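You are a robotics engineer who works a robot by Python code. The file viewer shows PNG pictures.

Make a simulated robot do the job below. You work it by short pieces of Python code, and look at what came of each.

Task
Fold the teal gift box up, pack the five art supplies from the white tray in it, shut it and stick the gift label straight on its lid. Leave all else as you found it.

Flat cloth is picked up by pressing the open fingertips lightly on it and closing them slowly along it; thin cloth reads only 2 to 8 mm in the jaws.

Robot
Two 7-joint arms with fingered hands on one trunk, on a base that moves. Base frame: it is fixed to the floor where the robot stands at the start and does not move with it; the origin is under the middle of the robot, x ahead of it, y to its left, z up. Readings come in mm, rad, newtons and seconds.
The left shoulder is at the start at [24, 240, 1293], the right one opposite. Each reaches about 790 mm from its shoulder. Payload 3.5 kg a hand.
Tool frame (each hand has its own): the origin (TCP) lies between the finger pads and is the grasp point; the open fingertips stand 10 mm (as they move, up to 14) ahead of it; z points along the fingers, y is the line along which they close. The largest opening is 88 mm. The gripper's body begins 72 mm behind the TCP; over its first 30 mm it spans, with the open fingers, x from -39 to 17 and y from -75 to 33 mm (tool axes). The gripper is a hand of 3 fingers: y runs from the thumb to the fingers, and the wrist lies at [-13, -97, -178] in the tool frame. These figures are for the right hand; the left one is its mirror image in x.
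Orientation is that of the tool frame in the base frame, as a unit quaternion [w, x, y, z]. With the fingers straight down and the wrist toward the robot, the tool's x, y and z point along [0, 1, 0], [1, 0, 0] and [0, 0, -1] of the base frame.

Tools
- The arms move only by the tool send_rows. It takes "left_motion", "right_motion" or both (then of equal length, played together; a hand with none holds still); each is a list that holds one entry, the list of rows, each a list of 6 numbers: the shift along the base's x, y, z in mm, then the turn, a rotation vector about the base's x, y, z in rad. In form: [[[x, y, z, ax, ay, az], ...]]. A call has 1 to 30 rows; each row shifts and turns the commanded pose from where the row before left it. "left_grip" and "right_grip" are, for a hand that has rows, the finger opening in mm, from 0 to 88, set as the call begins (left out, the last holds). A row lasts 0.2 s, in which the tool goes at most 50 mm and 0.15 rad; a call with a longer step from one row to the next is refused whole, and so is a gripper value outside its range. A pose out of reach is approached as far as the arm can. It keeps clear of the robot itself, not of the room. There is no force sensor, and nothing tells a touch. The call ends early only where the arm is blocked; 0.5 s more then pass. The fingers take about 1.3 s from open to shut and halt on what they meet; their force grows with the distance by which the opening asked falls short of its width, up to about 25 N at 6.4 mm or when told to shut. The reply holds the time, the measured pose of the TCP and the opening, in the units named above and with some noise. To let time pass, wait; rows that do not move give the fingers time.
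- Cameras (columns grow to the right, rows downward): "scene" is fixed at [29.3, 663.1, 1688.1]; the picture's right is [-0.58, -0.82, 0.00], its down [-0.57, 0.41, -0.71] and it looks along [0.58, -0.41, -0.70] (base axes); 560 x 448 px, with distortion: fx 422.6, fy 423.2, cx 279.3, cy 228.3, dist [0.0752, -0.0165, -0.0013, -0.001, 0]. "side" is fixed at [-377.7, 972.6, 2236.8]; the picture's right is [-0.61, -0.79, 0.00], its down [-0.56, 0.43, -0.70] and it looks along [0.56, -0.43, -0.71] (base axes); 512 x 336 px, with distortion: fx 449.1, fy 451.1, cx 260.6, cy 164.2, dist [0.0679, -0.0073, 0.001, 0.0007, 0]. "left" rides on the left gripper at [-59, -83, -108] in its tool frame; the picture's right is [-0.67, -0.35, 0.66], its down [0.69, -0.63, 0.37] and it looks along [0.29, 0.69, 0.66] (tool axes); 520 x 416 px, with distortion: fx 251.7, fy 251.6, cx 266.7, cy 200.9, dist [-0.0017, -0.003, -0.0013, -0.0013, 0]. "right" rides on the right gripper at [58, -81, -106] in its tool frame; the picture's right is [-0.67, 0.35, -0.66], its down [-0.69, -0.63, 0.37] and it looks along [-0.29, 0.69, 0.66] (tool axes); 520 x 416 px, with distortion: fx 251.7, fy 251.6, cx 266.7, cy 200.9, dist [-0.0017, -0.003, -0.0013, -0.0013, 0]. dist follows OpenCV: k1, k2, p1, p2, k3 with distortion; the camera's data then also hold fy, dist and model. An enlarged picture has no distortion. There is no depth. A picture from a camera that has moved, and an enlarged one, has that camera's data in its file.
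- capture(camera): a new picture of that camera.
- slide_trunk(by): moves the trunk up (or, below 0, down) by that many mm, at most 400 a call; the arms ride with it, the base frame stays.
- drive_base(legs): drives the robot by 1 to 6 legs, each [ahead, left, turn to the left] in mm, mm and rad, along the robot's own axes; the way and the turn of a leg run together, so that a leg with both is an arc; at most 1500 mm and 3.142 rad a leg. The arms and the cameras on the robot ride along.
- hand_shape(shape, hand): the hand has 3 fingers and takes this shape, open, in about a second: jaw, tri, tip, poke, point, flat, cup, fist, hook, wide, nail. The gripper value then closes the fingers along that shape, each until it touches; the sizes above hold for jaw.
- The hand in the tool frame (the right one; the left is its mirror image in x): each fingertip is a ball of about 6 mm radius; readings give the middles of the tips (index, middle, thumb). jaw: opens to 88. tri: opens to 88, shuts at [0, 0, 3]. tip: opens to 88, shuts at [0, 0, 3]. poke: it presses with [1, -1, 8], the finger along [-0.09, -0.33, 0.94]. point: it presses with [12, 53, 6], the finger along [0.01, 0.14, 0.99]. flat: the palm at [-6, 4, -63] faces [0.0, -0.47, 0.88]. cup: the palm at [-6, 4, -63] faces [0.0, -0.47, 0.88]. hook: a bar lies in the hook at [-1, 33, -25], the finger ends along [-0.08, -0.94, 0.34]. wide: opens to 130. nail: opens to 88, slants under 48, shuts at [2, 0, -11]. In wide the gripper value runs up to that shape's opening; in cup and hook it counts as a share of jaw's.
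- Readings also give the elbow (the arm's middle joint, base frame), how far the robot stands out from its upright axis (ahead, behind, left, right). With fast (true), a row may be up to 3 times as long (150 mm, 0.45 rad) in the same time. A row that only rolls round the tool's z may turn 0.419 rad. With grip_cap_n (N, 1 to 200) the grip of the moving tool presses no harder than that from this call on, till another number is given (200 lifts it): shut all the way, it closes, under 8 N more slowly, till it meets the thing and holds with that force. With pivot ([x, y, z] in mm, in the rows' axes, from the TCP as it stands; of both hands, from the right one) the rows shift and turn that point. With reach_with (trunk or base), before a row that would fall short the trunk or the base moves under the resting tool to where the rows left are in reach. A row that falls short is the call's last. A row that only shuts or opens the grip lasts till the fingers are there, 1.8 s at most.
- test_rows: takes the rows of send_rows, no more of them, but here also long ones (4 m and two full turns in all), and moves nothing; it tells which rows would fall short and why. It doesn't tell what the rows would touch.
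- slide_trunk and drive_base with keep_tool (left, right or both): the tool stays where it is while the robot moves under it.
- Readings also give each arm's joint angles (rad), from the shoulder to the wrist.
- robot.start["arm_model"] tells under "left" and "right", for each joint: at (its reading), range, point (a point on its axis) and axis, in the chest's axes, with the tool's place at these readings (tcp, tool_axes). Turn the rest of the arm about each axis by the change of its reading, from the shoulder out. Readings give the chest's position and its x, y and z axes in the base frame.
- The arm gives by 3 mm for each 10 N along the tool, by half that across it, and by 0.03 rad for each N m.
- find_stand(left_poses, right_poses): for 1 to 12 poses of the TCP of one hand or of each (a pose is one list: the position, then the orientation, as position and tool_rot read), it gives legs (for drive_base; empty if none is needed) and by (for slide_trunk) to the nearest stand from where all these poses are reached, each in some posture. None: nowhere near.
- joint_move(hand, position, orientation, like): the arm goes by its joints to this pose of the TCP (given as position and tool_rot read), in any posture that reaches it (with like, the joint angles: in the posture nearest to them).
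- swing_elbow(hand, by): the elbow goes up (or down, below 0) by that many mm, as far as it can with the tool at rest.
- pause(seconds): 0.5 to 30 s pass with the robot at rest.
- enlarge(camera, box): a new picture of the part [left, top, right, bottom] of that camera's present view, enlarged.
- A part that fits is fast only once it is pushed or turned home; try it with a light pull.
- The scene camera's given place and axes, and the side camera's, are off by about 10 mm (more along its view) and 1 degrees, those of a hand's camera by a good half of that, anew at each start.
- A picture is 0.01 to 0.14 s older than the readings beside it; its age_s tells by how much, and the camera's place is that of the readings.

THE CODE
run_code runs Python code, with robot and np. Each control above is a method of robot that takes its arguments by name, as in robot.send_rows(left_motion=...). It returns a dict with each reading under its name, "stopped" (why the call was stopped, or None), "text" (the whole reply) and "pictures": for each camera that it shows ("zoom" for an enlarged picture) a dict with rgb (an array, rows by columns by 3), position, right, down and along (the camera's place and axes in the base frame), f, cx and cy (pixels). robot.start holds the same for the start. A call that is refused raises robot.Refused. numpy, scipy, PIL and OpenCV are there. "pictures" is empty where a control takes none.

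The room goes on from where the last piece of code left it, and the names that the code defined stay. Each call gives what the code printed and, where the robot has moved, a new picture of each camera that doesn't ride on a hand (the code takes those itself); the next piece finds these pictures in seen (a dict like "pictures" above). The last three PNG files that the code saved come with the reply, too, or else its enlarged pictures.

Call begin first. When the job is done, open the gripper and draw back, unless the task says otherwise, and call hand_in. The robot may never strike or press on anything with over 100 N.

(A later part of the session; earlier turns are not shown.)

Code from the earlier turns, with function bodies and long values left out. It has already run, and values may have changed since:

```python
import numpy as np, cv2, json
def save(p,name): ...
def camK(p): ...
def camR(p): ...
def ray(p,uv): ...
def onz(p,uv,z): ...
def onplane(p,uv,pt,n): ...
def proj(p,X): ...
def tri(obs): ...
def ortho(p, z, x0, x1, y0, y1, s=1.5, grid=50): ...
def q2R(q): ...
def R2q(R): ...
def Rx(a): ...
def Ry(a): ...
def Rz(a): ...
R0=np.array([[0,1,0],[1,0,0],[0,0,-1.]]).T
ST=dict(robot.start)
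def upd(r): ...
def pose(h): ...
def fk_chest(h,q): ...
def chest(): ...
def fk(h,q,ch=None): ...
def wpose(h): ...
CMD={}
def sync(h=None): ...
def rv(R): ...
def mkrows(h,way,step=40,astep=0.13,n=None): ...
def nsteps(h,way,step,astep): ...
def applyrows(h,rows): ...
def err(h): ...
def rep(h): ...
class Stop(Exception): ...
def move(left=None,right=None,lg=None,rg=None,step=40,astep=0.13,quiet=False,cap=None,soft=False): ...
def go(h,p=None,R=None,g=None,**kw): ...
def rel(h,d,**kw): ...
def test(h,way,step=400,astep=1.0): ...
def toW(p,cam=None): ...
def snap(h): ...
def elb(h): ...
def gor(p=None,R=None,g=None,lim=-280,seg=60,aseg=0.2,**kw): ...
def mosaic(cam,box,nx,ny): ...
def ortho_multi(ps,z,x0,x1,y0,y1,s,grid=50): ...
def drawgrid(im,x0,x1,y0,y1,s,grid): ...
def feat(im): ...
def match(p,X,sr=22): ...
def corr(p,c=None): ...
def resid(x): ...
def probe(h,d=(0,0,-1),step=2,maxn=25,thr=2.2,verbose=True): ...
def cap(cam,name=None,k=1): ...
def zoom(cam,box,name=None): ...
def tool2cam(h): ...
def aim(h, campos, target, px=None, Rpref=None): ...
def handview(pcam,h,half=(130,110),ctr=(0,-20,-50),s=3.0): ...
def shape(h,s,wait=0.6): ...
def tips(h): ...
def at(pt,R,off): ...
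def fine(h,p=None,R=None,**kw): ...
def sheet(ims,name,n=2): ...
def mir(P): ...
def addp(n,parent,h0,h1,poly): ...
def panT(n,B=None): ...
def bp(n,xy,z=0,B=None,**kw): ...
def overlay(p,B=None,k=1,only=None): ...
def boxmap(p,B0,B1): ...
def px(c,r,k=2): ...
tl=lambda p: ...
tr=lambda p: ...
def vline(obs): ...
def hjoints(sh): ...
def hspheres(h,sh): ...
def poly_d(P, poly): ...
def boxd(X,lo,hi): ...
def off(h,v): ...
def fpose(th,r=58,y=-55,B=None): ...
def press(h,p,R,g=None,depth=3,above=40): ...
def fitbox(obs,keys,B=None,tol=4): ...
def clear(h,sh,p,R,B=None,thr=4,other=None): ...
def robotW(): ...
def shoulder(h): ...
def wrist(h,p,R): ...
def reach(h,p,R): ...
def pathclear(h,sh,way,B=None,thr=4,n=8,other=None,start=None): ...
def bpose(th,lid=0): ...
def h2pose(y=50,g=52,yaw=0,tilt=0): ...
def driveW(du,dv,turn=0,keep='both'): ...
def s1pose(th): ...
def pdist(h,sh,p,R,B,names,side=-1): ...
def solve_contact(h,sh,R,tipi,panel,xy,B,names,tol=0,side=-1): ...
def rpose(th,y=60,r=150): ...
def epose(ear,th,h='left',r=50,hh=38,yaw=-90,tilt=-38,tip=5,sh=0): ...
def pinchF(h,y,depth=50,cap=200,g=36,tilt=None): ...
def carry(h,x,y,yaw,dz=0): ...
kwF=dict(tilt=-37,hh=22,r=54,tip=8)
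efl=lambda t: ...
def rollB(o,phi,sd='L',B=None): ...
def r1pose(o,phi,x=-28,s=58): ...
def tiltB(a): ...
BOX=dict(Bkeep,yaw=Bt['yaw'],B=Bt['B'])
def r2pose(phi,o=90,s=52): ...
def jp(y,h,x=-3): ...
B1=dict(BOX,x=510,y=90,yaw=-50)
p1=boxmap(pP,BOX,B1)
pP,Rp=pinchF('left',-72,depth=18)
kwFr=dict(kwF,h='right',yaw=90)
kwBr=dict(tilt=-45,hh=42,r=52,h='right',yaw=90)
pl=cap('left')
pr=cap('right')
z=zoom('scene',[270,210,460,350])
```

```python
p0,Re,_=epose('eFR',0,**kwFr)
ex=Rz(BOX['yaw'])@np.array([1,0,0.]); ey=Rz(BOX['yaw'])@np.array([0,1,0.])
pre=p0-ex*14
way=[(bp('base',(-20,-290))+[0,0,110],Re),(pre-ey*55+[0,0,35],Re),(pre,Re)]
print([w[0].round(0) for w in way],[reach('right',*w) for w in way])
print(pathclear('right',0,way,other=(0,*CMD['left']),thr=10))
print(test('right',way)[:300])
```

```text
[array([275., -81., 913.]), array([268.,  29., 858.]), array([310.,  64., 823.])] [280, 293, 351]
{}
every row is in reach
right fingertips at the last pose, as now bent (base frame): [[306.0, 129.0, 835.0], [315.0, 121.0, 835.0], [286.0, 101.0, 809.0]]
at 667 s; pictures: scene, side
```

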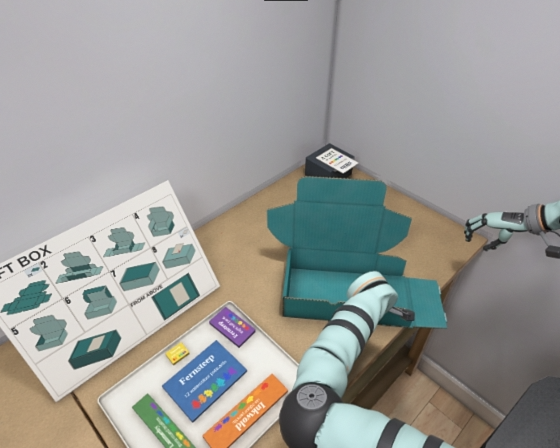

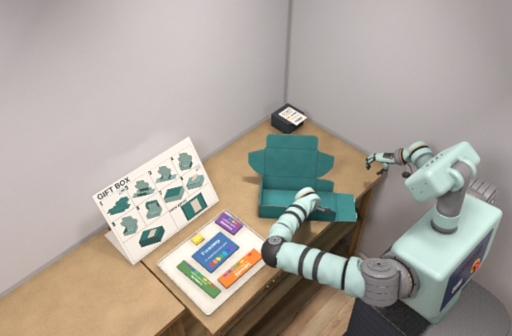

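```python
print('now',reach('right',*CMD['right']),ST['right_joint angles'])
way=[(bp('base',(10,-260))+[0,0,60],Re),(pre-ey*42+[0,0,8],Re),(pre,Re)]
print([w[0].round(0) for w in way],[reach('right',*w) for w in way])
pc=pathclear('right',0,way,other=(0,*CMD['left']),thr=6); print(pc)
if not pc:
    gor(*way[0],g=0); gor(*way[1]); fine('right',*way[2]); print(tips('right'))
    pl=cap('left'); pr=cap('right')
    sheet([overlay(pl,k=1.8),overlay(pr,k=1.8)],'a.png'); 
```

```text
now 271 [0.178, 0.499, 0.267, 2.396, 1.312, -1.847, 0.607]
[array([317., -85., 863.]), array([278.,  37., 831.]), array([310.,  64., 823.])] [342, 320, 351]
{}
right: p=[317.58 -81.99 864.5 ] err=[0.33 2.79 1.5 ] rot=[ 0.43 -0.23 -0.36] w=0.2 elbow=[ -90.34 -179.78  862.6 ] q=[-0.023, 0.234, 0.152, 2.103, 1.508, -1.182, -0.529]
right: p=[279.51  36.22 832.7 ] err=[ 1.89 -0.75  1.41] rot=[ 0.06 -0.31  0.06] w=0.2 elbow=[-131.15 -167.04  862.3 ] q=[-0.143, 0.223, -0.284, 2.185, 1.009, -0.81, -0.443]
right: p=[310.35  64.75 825.2 ] err=[0.56 0.78 1.91] rot=[ 0.11 -0.22  0.1 ] w=0.2 elbow=[ -90.19 -161.58  855.8 ] q=[-0.021, 0.209, -0.354, 2.072, 0.892, -0.749, -0.356]
[[304.97  63.96 819.36]
 [318.65  55.75 821.5 ]
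 [313.52  63.21 827.64]]
at 675 s; pictures: scene, side, a.png
```

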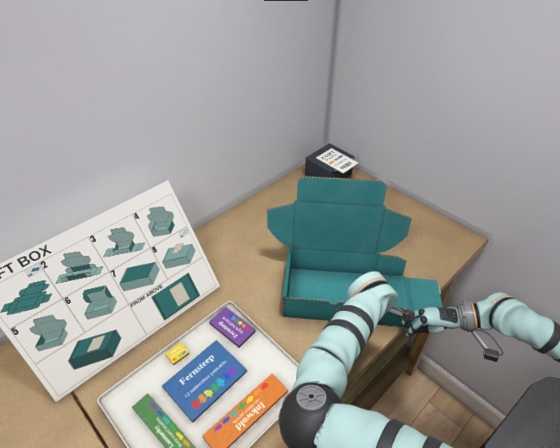

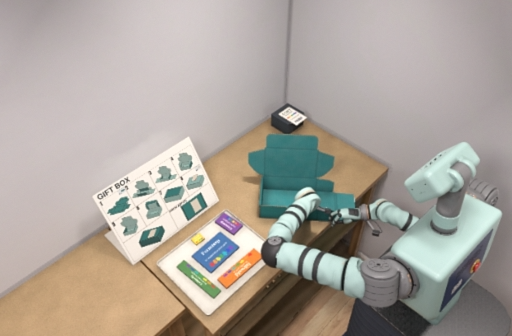

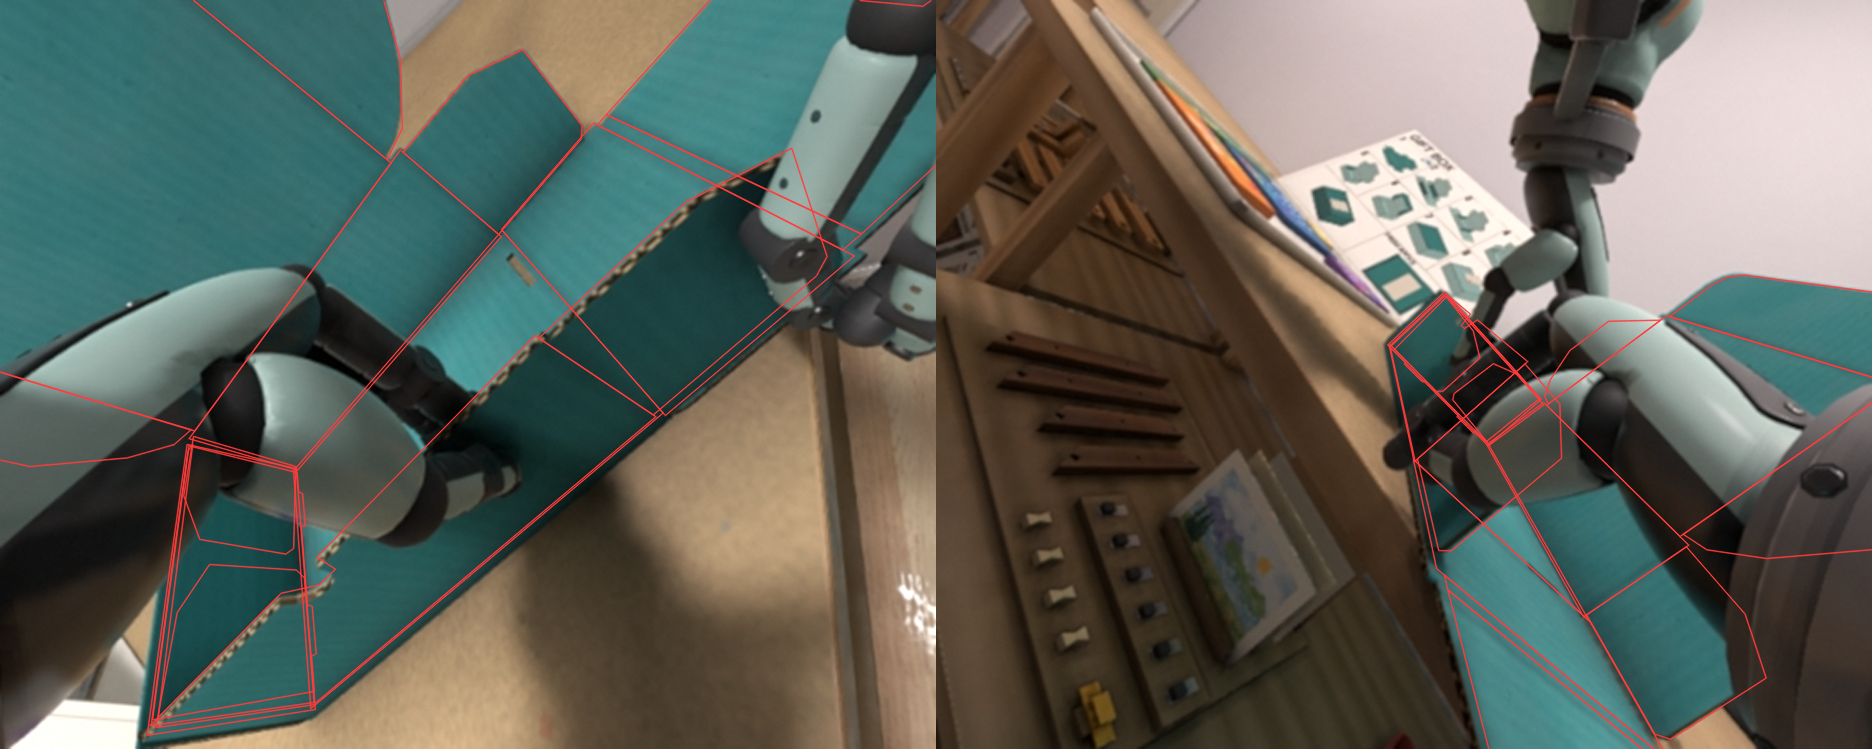

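```python
way=[epose('eFR',th,**kwFr)[:2] for th in(0,10,20,30,40,50)]
move(right=way,step=7)
BOX['eFR']=50
pl=cap('left'); z=zoom('scene',[270,210,460,350])
sheet([overlay(pl,k=1.8),overlay(z,k=1.65)],'a.png'); rep('left')
```

```text
right: p=[353.21  27.89 822.5 ] err=[-1.53  0.83 -0.79] rot=[-0.25  0.11  0.12] w=0.2 elbow=[ -42.92 -198.73  866.  ] q=[0.115, 0.333, -0.304, 1.948, 1.045, -0.71, -0.372]
left: p=[406.2  102.92 855.  ] err=[ 0.69  0.41 -0.5 ] rot=[ 0.06 -0.22  0.03] w=0.1 elbow=[ 260.99  449.91 1100.7 ] q=[1.349, 0.688, -1.389, 1.681, 1.199, -0.944, 0.913]
at 678 s; pictures: scene, side, a.png
```

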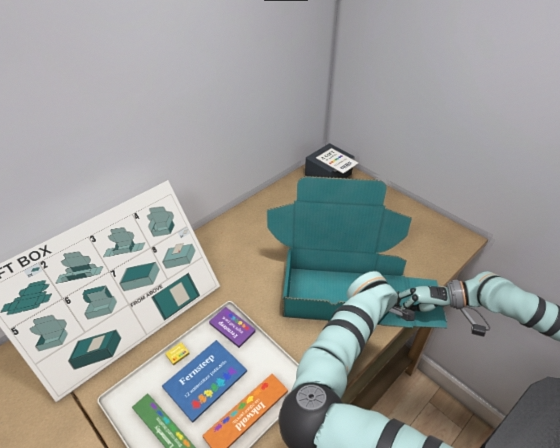

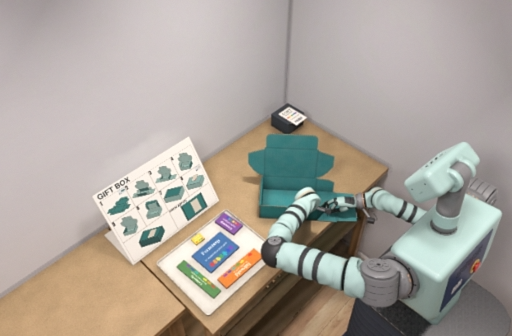

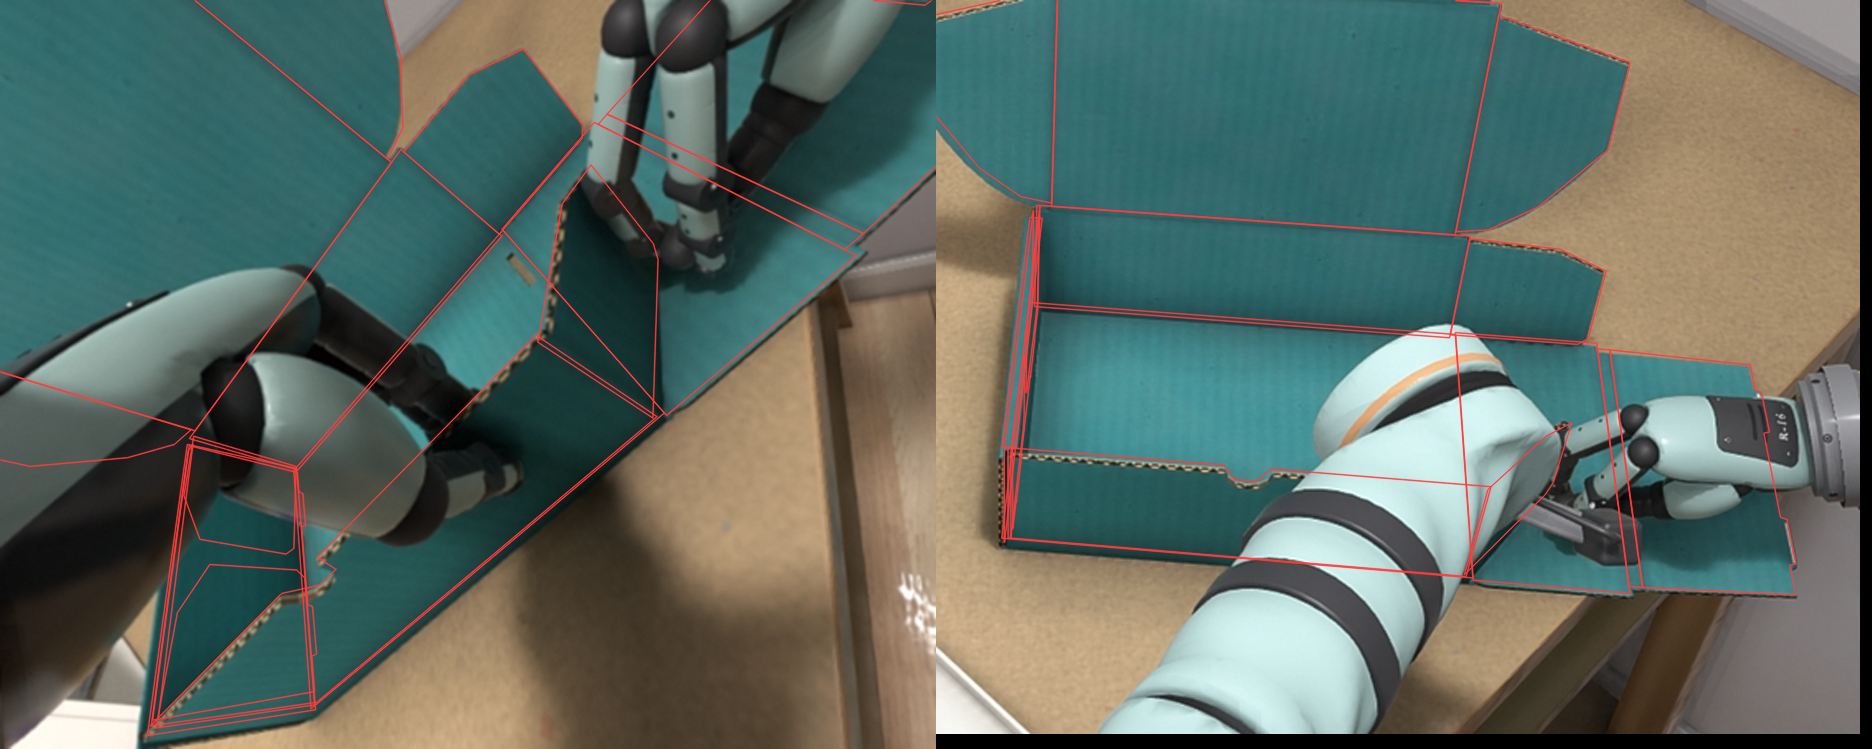

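```python
way=[epose('eFR',th,**kwFr)[:2] for th in(60,70,80,90,100,110,120,126,132)]
move(right=way,step=7)
BOX['eFR']=132
pl=cap('left'); o1=overlay(pl,k=1.8)
way=[epose('eFR',th,**kwFr)[:2] for th in(115,100,85,65)]
move(right=way,step=10)
BOX['eFR']=90
pl=cap('left')
sheet([o1,overlay(pl,k=1.8)],'a.png'); rep('left')
```

```text
right: p=[416.66  55.81 823.8 ] err=[-0.45 -1.3   0.51] rot=[-0.28  0.04 -0.02] w=0.2 elbow=[  17.21 -172.62  870.5 ] q=[0.311, 0.246, -0.316, 1.726, 1.019, -0.695, -0.379]
right: p=[367.22  23.65 822.4 ] err=[-1.3  -2.2  -0.89] rot=[-0.28  0.04 -0.02] w=0.2 elbow=[ -32.85 -201.04  868.1 ] q=[0.154, 0.333, -0.297, 1.904, 1.07, -0.707, -0.387]
left: p=[405.4  102.34 854.9 ] err=[-0.11 -0.17 -0.6 ] rot=[-0.08 -0.14  0.03] w=0.1 elbow=[ 260.99  449.91 1100.7 ] q=[1.349, 0.686, -1.391, 1.681, 1.197, -0.944, 0.913]
at 684 s; pictures: scene, side, a.png
```

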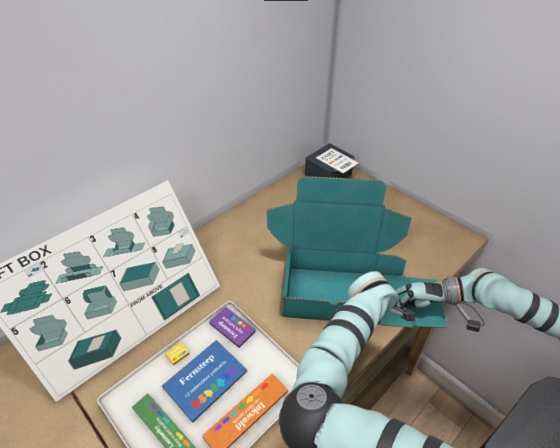

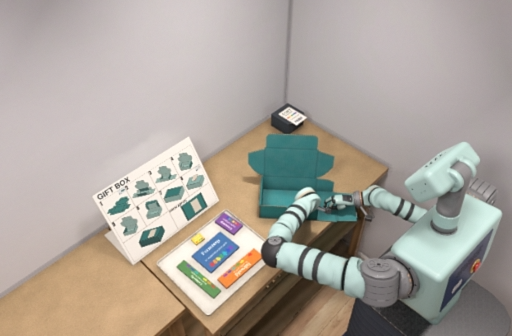

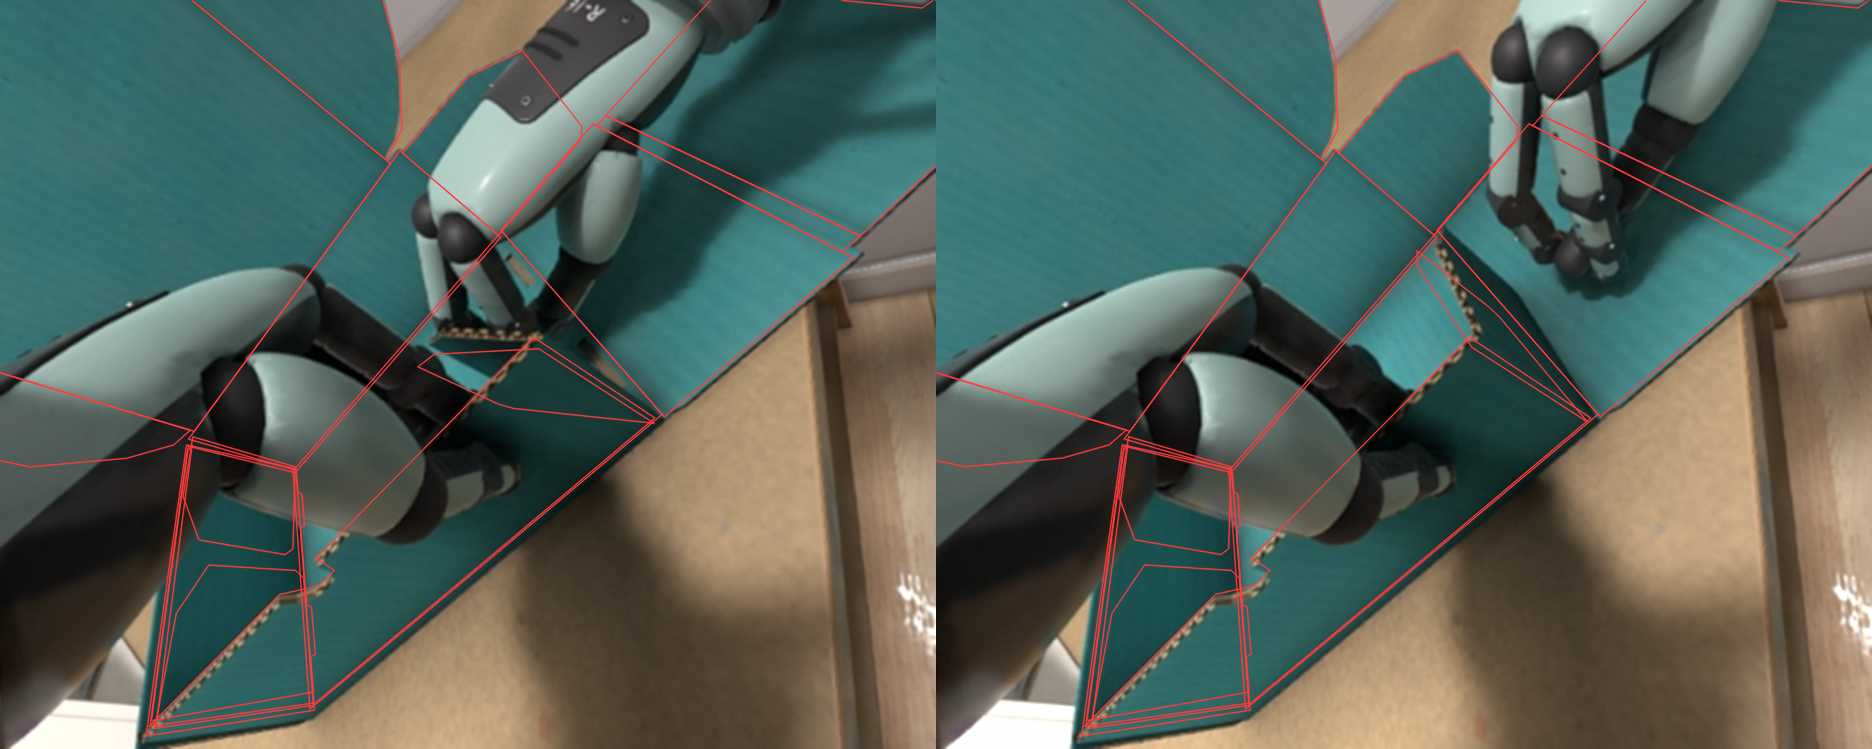

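```python
BOX['eFR']=84
p0,Rb,_=epose('eBR',0,**kwBr); pre=p0+ex*14
w1=CMD['right'][0]-ey*50+[0,0,19]
way=[(w1,Rb),(pre-ey*52,Rb),(pre,Rb)]
print([w[0].round(0) for w in way],[reach('right',*w) for w in way],[wrist('right',*w).round(0) for w in way])
pc=pathclear('right',0,way,other=(0,*CMD['left']),thr=6); print(pc)
if not pc:
    gor(*way[0]); gor(*way[1]); fine('right',*way[2]); print(tips('right'))
    pl=cap('left'); z=zoom('scene',[300,190,490,330])
    sheet([overlay(pl,k=1.8),overlay(z,k=1.65)],'a.png'); 
```

```text
[array([330.,  -6., 842.]), array([ 411., -136.,  842.]), array([ 451., -102.,  842.])] [361, 451, 471] [array([ 190., -141.,  900.]), array([ 270., -270.,  900.]), array([ 310., -237.,  900.])]
{}
right: p=[331.8   -8.21 841.4 ] err=[ 1.58 -1.91 -0.89] rot=[ 0.15  0.11 -0.11] w=0.2 elbow=[ -78.5  -249.49  885.9 ] q=[0.023, 0.506, -0.312, 2.009, 1.337, -0.457, -0.658]
elbow out [ -14.24 -281.03  910.7 ]
-> [   5.3  -171.74  866.6 ]
right: p=[ 412.13 -137.06  840.3 ] err=[ 1.06 -1.54 -2.1 ] rot=[ 0.29  0.15 -0.05] w=0.2 elbow=[   5.3  -171.74  866.6 ] q=[0.276, 0.166, 0.387, 1.602, 1.77, -1.311, -0.881]
right: p=[ 451.73 -101.21  842.5 ] err=[0.82 0.88 0.1 ] rot=[0.05 0.24 0.05] w=0.2 elbow=[  30.11 -178.1   877.3 ] q=[0.353, 0.22, 0.222, 1.508, 1.716, -1.101, -0.923]
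[[ 444.54 -101.97  836.43]
 [ 456.87 -108.35  838.74]
 [ 453.9   -99.84  848.82]]
at 692 s; pictures: scene, side, a.png
```

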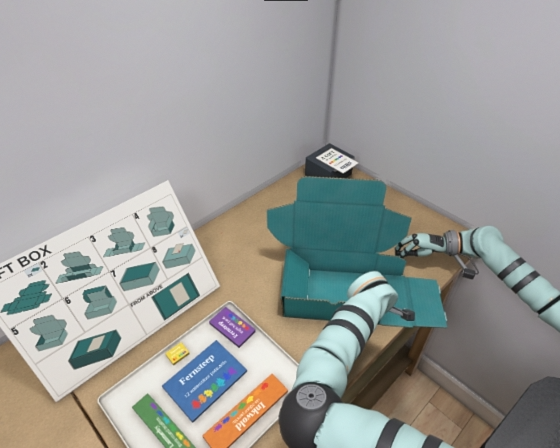

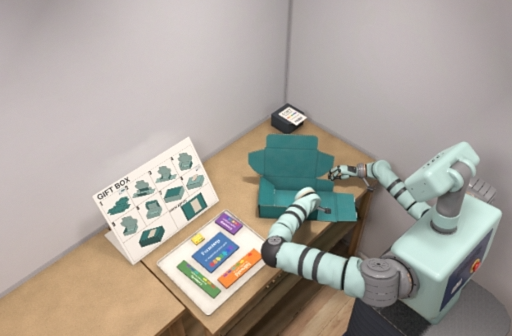

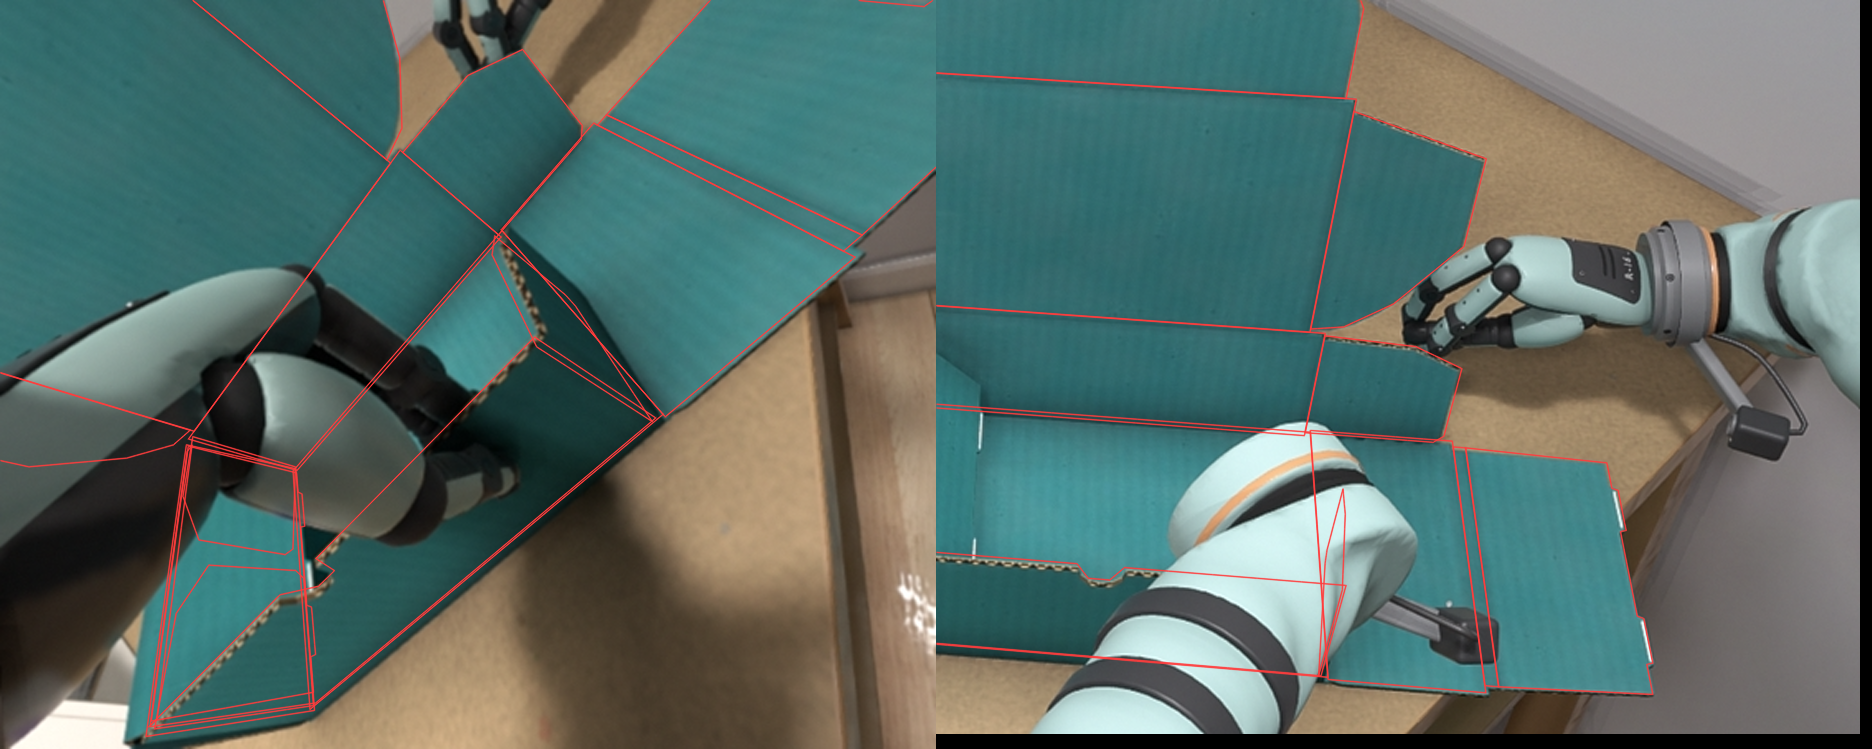

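```python
z=zoom('scene',[265,240,345,330]); z2=zoom('side',[245,170,310,230]); z3=zoom('left',[40,220,220,416])
sheet([cv2.resize(z['rgb'],None,fx=1.6,fy=1.6),cv2.resize(z2['rgb'],None,fx=1.6,fy=1.6)],'a.png'); save(cv2.resize(z3['rgb'],None,fx=2,fy=2),'b.png'); rep('left')
```

```text
left: p=[405.8  102.28 854.9 ] err=[ 0.29 -0.23 -0.6 ] rot=[ 0.06 -0.22  0.03] w=0.1 elbow=[ 260.99  449.91 1100.7 ] q=[1.349, 0.688, -1.389, 1.682, 1.197, -0.946, 0.915]
at 692 s; pictures: a.png, b.png
```

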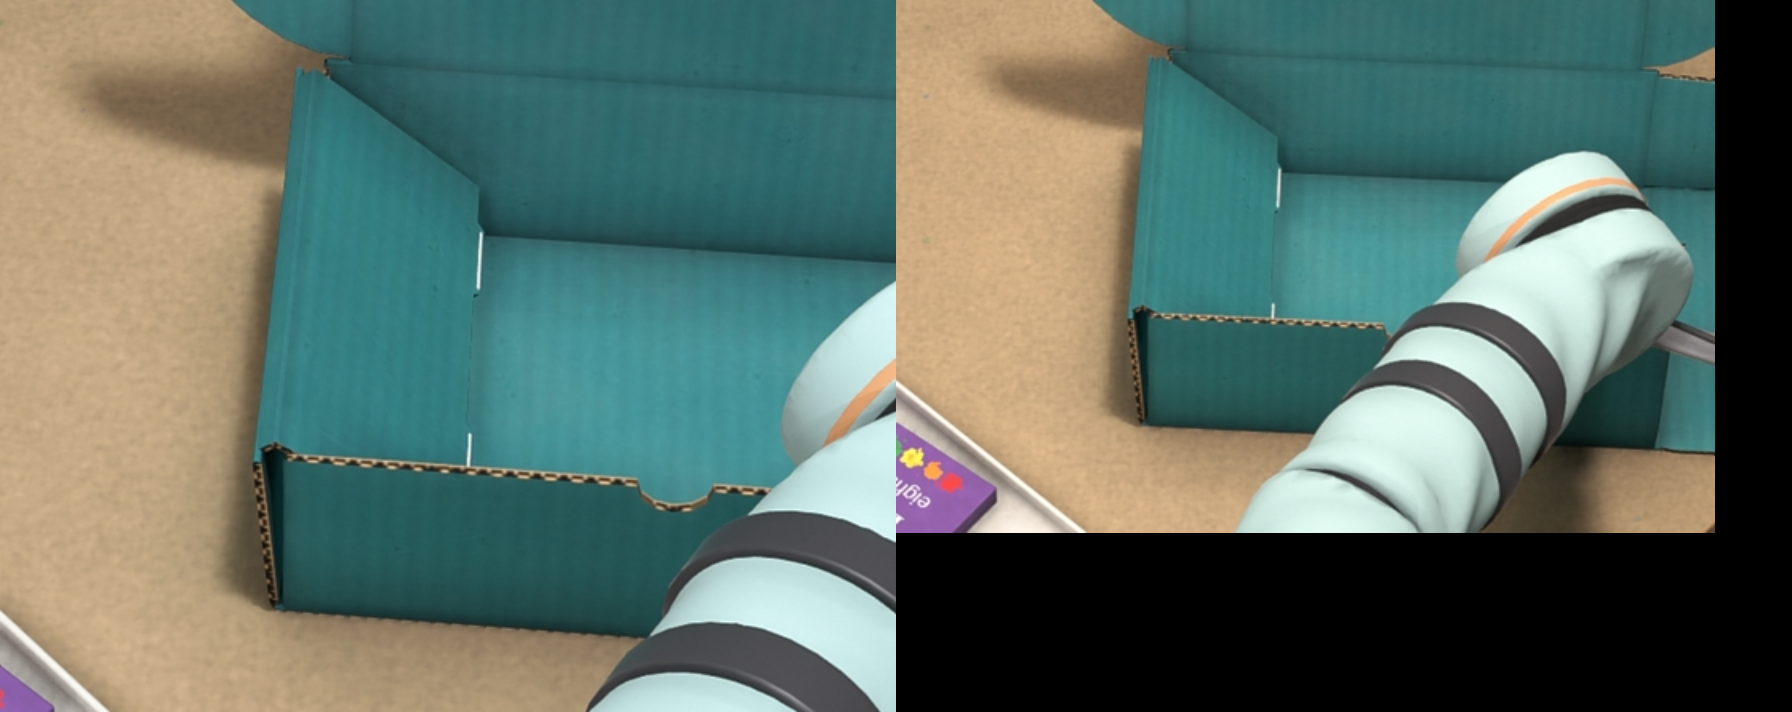

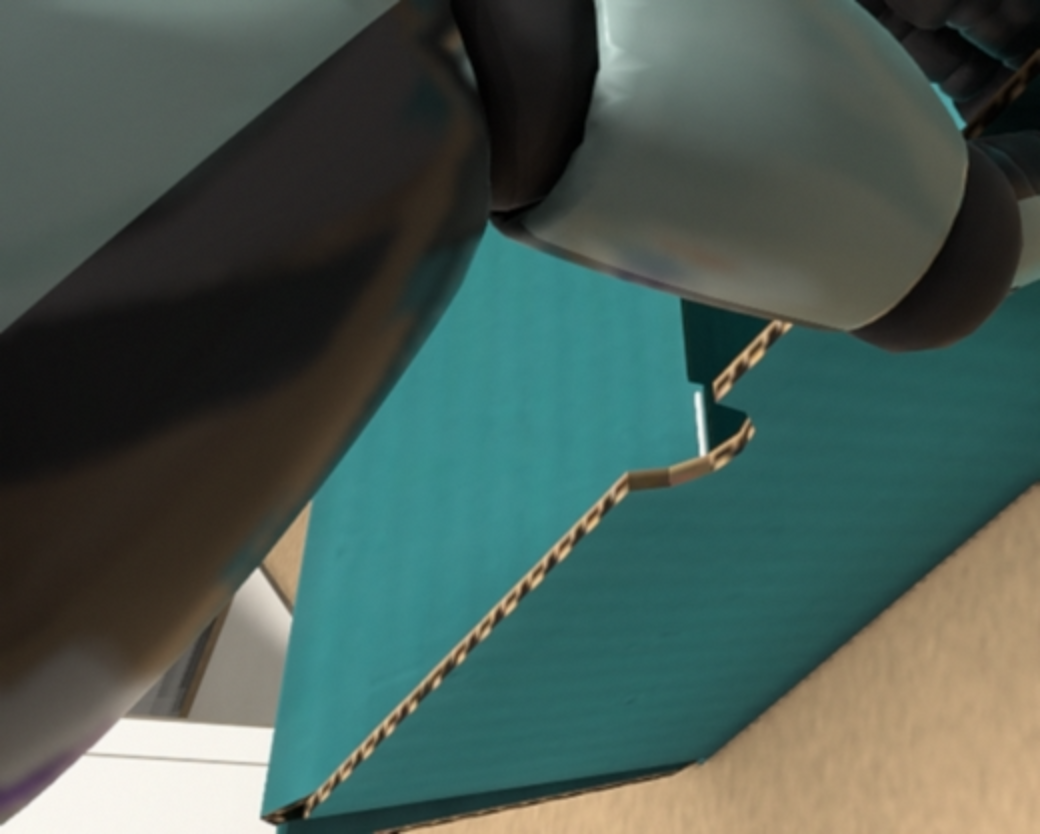

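```python
import time
BOX.update(oL=85,sL=60,iL=70)
way=[epose('eBR',th,**kwBr)[:2] for th in(0,10,20,30,40,50)]
move(right=way,step=7)
BOX['eBR']=50
pl=cap('left'); z=zoom('scene',[270,190,460,330])
sheet([overlay(pl,k=1.8),overlay(z,k=1.65)],'a.png'); rep('left')
```

```text
right: p=[422.05 -49.53 845.6 ] err=[-0.35 -1.37 -0.79] rot=[-0.12 -0.15 -0.15] w=0.2 elbow=[  -6.79 -179.65  867.9 ] q=[0.239, 0.23, 0.04, 1.705, 1.576, -0.913, -0.834]
left: p=[405.81 102.38 854.9 ] err=[ 0.3  -0.14 -0.6 ] rot=[ 0.06 -0.22  0.03] w=0.1 elbow=[ 260.99  449.91 1100.7 ] q=[1.349, 0.688, -1.389, 1.682, 1.197, -0.946, 0.915]
at 694 s; pictures: scene, side, a.png
```

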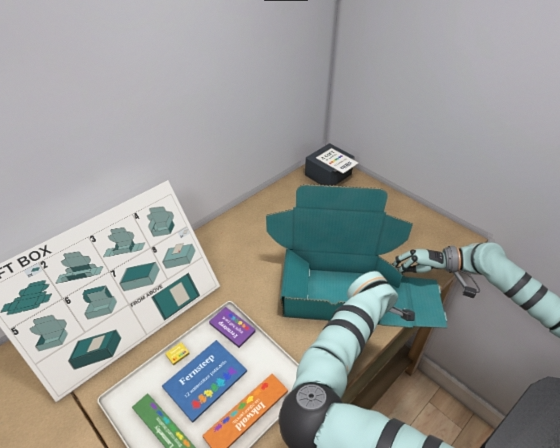

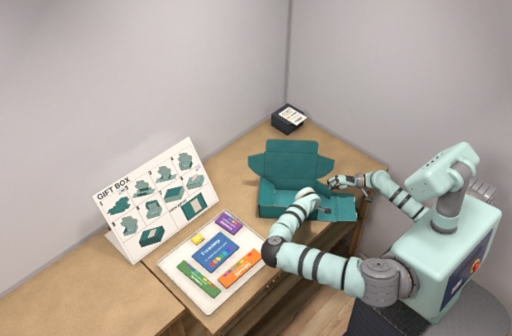

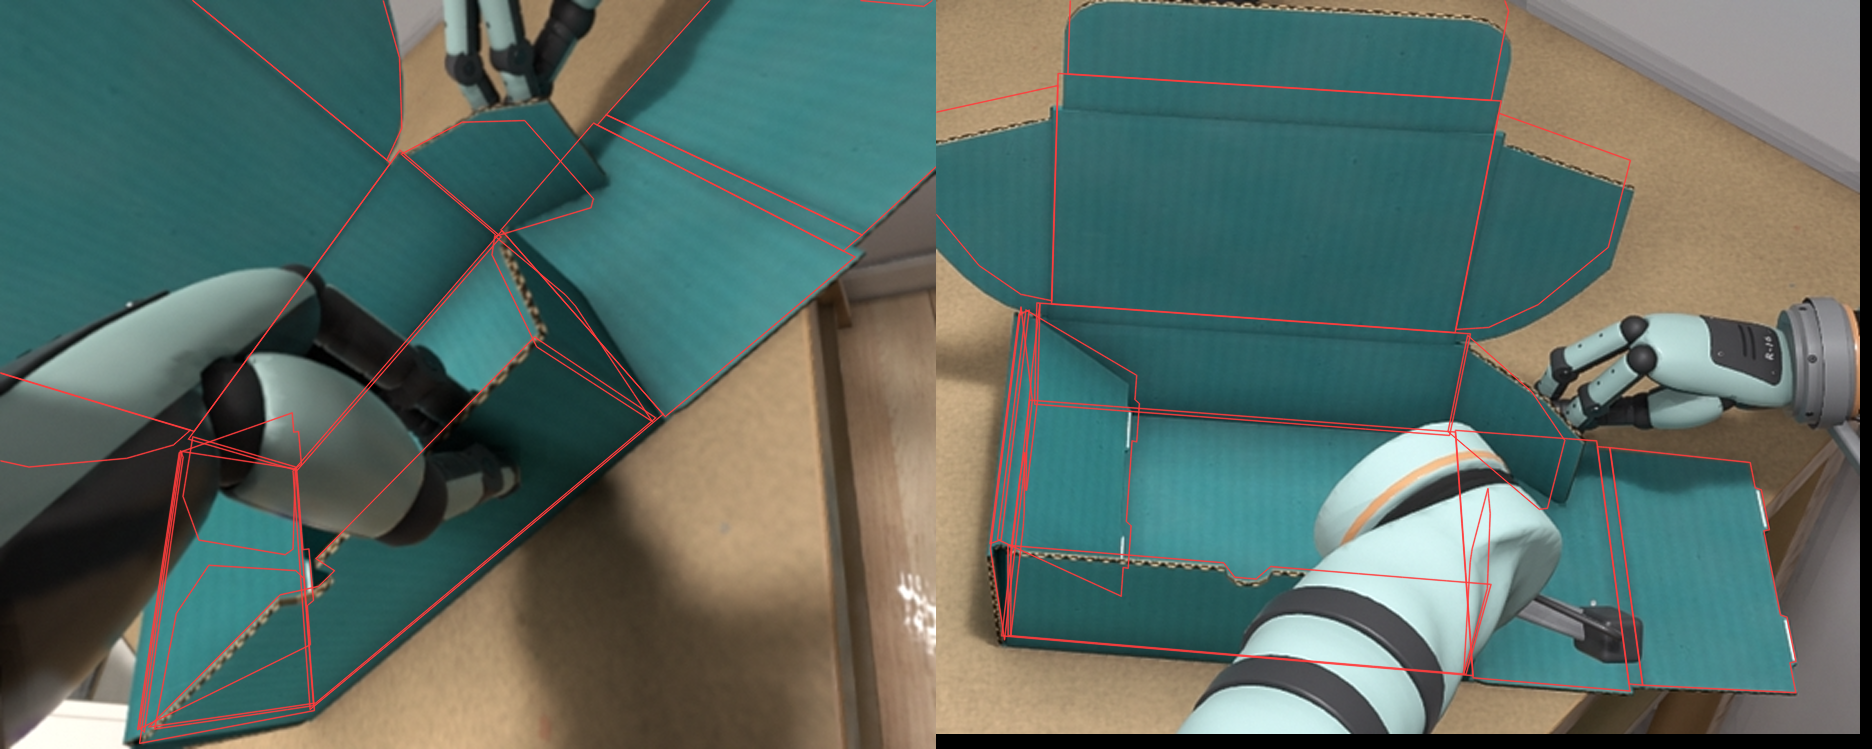

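```python
BOX['B']=88
way=[epose('eBR',th,**kwBr)[:2] for th in(60,70,80,90,100,110,120,127,133)]
move(right=way,step=7)
BOX['eBR']=133
pl=cap('left'); o1=overlay(pl,k=1.8)
way=[epose('eBR',th,**kwBr)[:2] for th in(115,100,85,65)]
move(right=way,step=10)
BOX['eBR']=88
pl=cap('left')
sheet([o1,overlay(pl,k=1.8)],'a.png'); rep('left')
z=zoom('scene',[270,190,460,330]); save(overlay(z,k=2),'b.png')
```

```text
right: p=[459.18   4.02 843.5 ] err=[ 0.5  -0.78 -1.72] rot=[-0.12 -0.15 -0.15] w=0.2 elbow=[  33.92 -171.32  874.2 ] q=[0.363, 0.232, -0.12, 1.585, 1.461, -0.721, -0.815]
right: p=[422.43 -33.7  843.2 ] err=[-0.71 -0.83 -1.81] rot=[-0.36 -0.06 -0.04] w=0.2 elbow=[  -3.8  -199.16  871.1 ] q=[0.243, 0.316, -0.089, 1.709, 1.559, -0.752, -0.827]
left: p=[405.99 102.86 854.7 ] err=[ 0.48  0.34 -0.8 ] rot=[ 0.06 -0.22  0.18] w=0.1 elbow=[ 263.42  449.22 1100.1 ] q=[1.349, 0.688, -1.389, 1.682, 1.197, -0.946, 0.916]
at 704 s; pictures: scene, side, a.png, b.png
```

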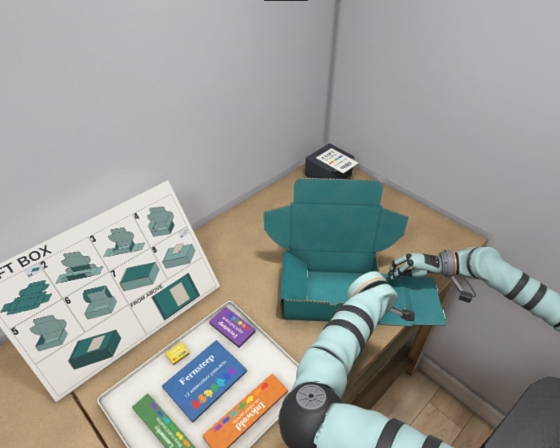

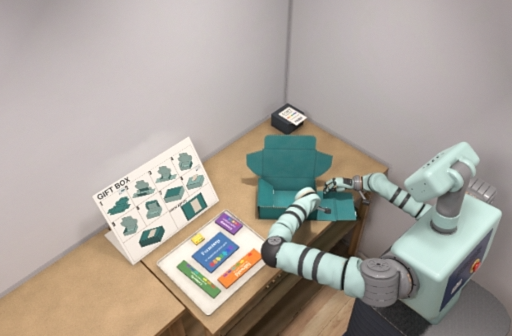

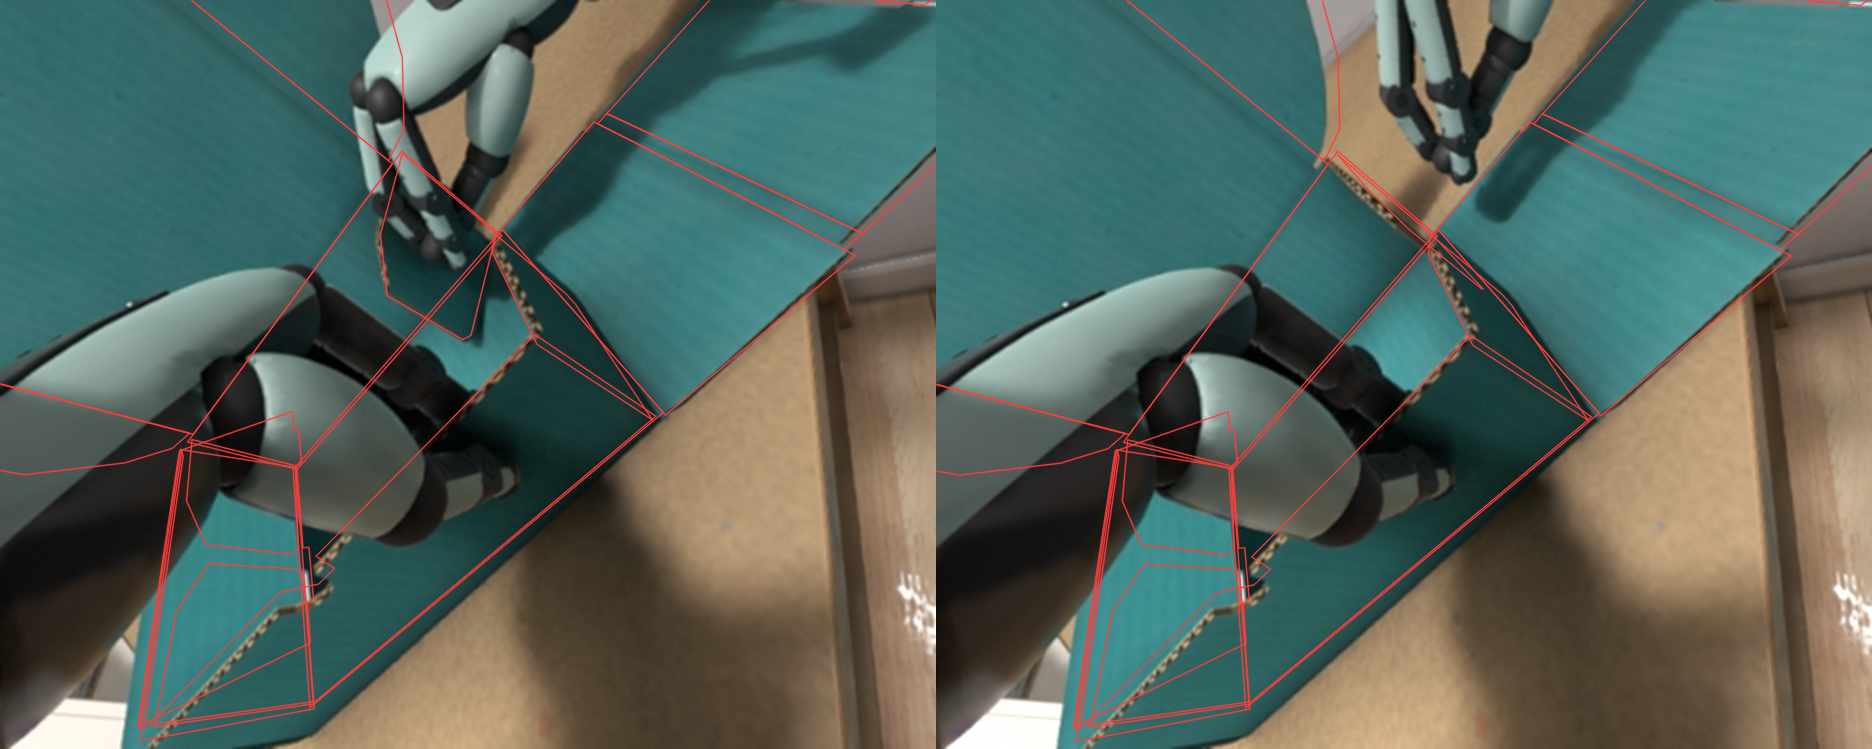

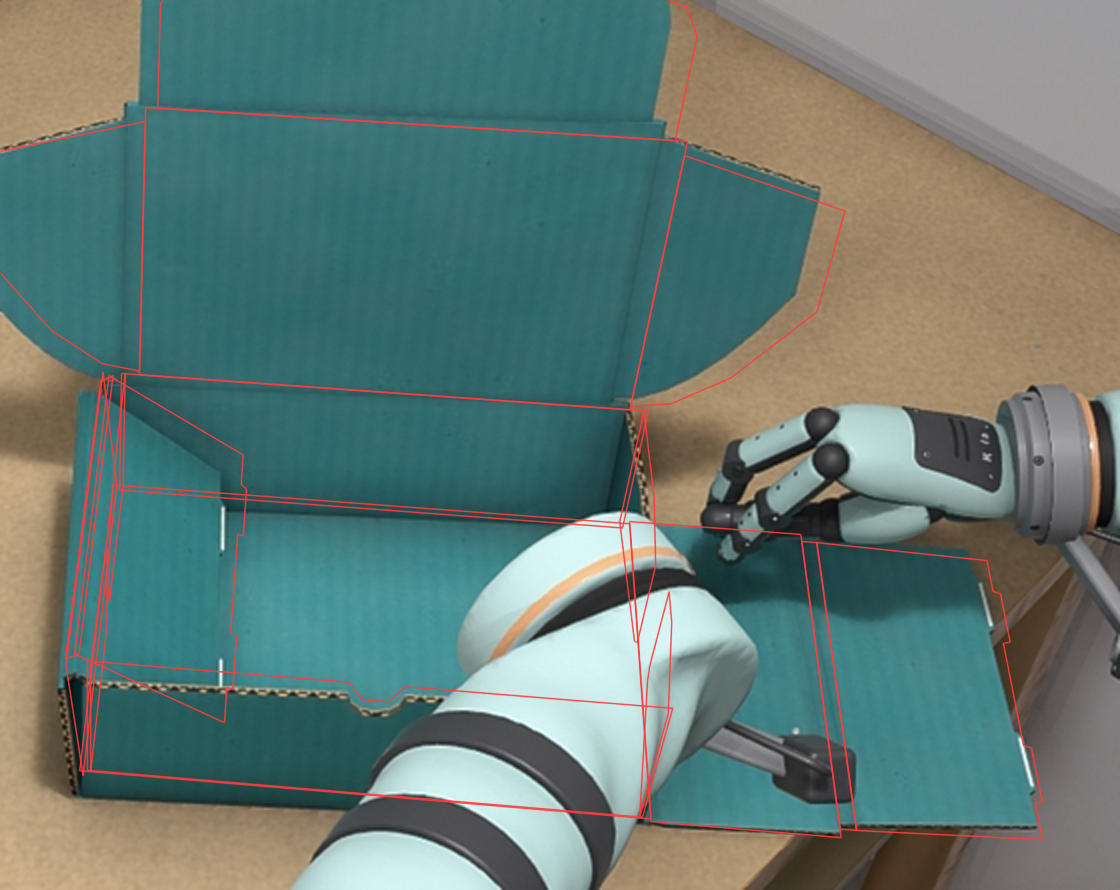

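```python
obs=[(z,'iR',(71,-270),px(968,551)),(z,'iR',(-71,-270),px(1036,826)),(z,'oR',(-78,-190.5),px(838,829)),(z,'lid',(301.2,104.7),px(125,104)),(z,'lid',(301.2,-104.7),px(664,122)),(z,'F',(-151.7,112.5),px(85,683)),(z,'dR',(271,-170.3),px(820,189))]
fitbox(obs,['x','y','yaw','B','F'])
save(overlay(z,k=2),'b.png')
z2=zoom('scene',[270,245,325,325]); save(overlay(z2,k=2),'a.png'); print(z2['rgb'].shape)
```

```text
{'x': 509.3, 'y': 96.7, 'yaw': -47.5, 'B': 84.9, 'F': 89.8} resid [-0.1 -1.4  0.4 -0.1  0.2  1.1  0.4 -0.1 -0.   0.  -1.  -0.1  0.1  0.1]
(445, 560, 3)
at 706 s; pictures: b.png, a.png
```

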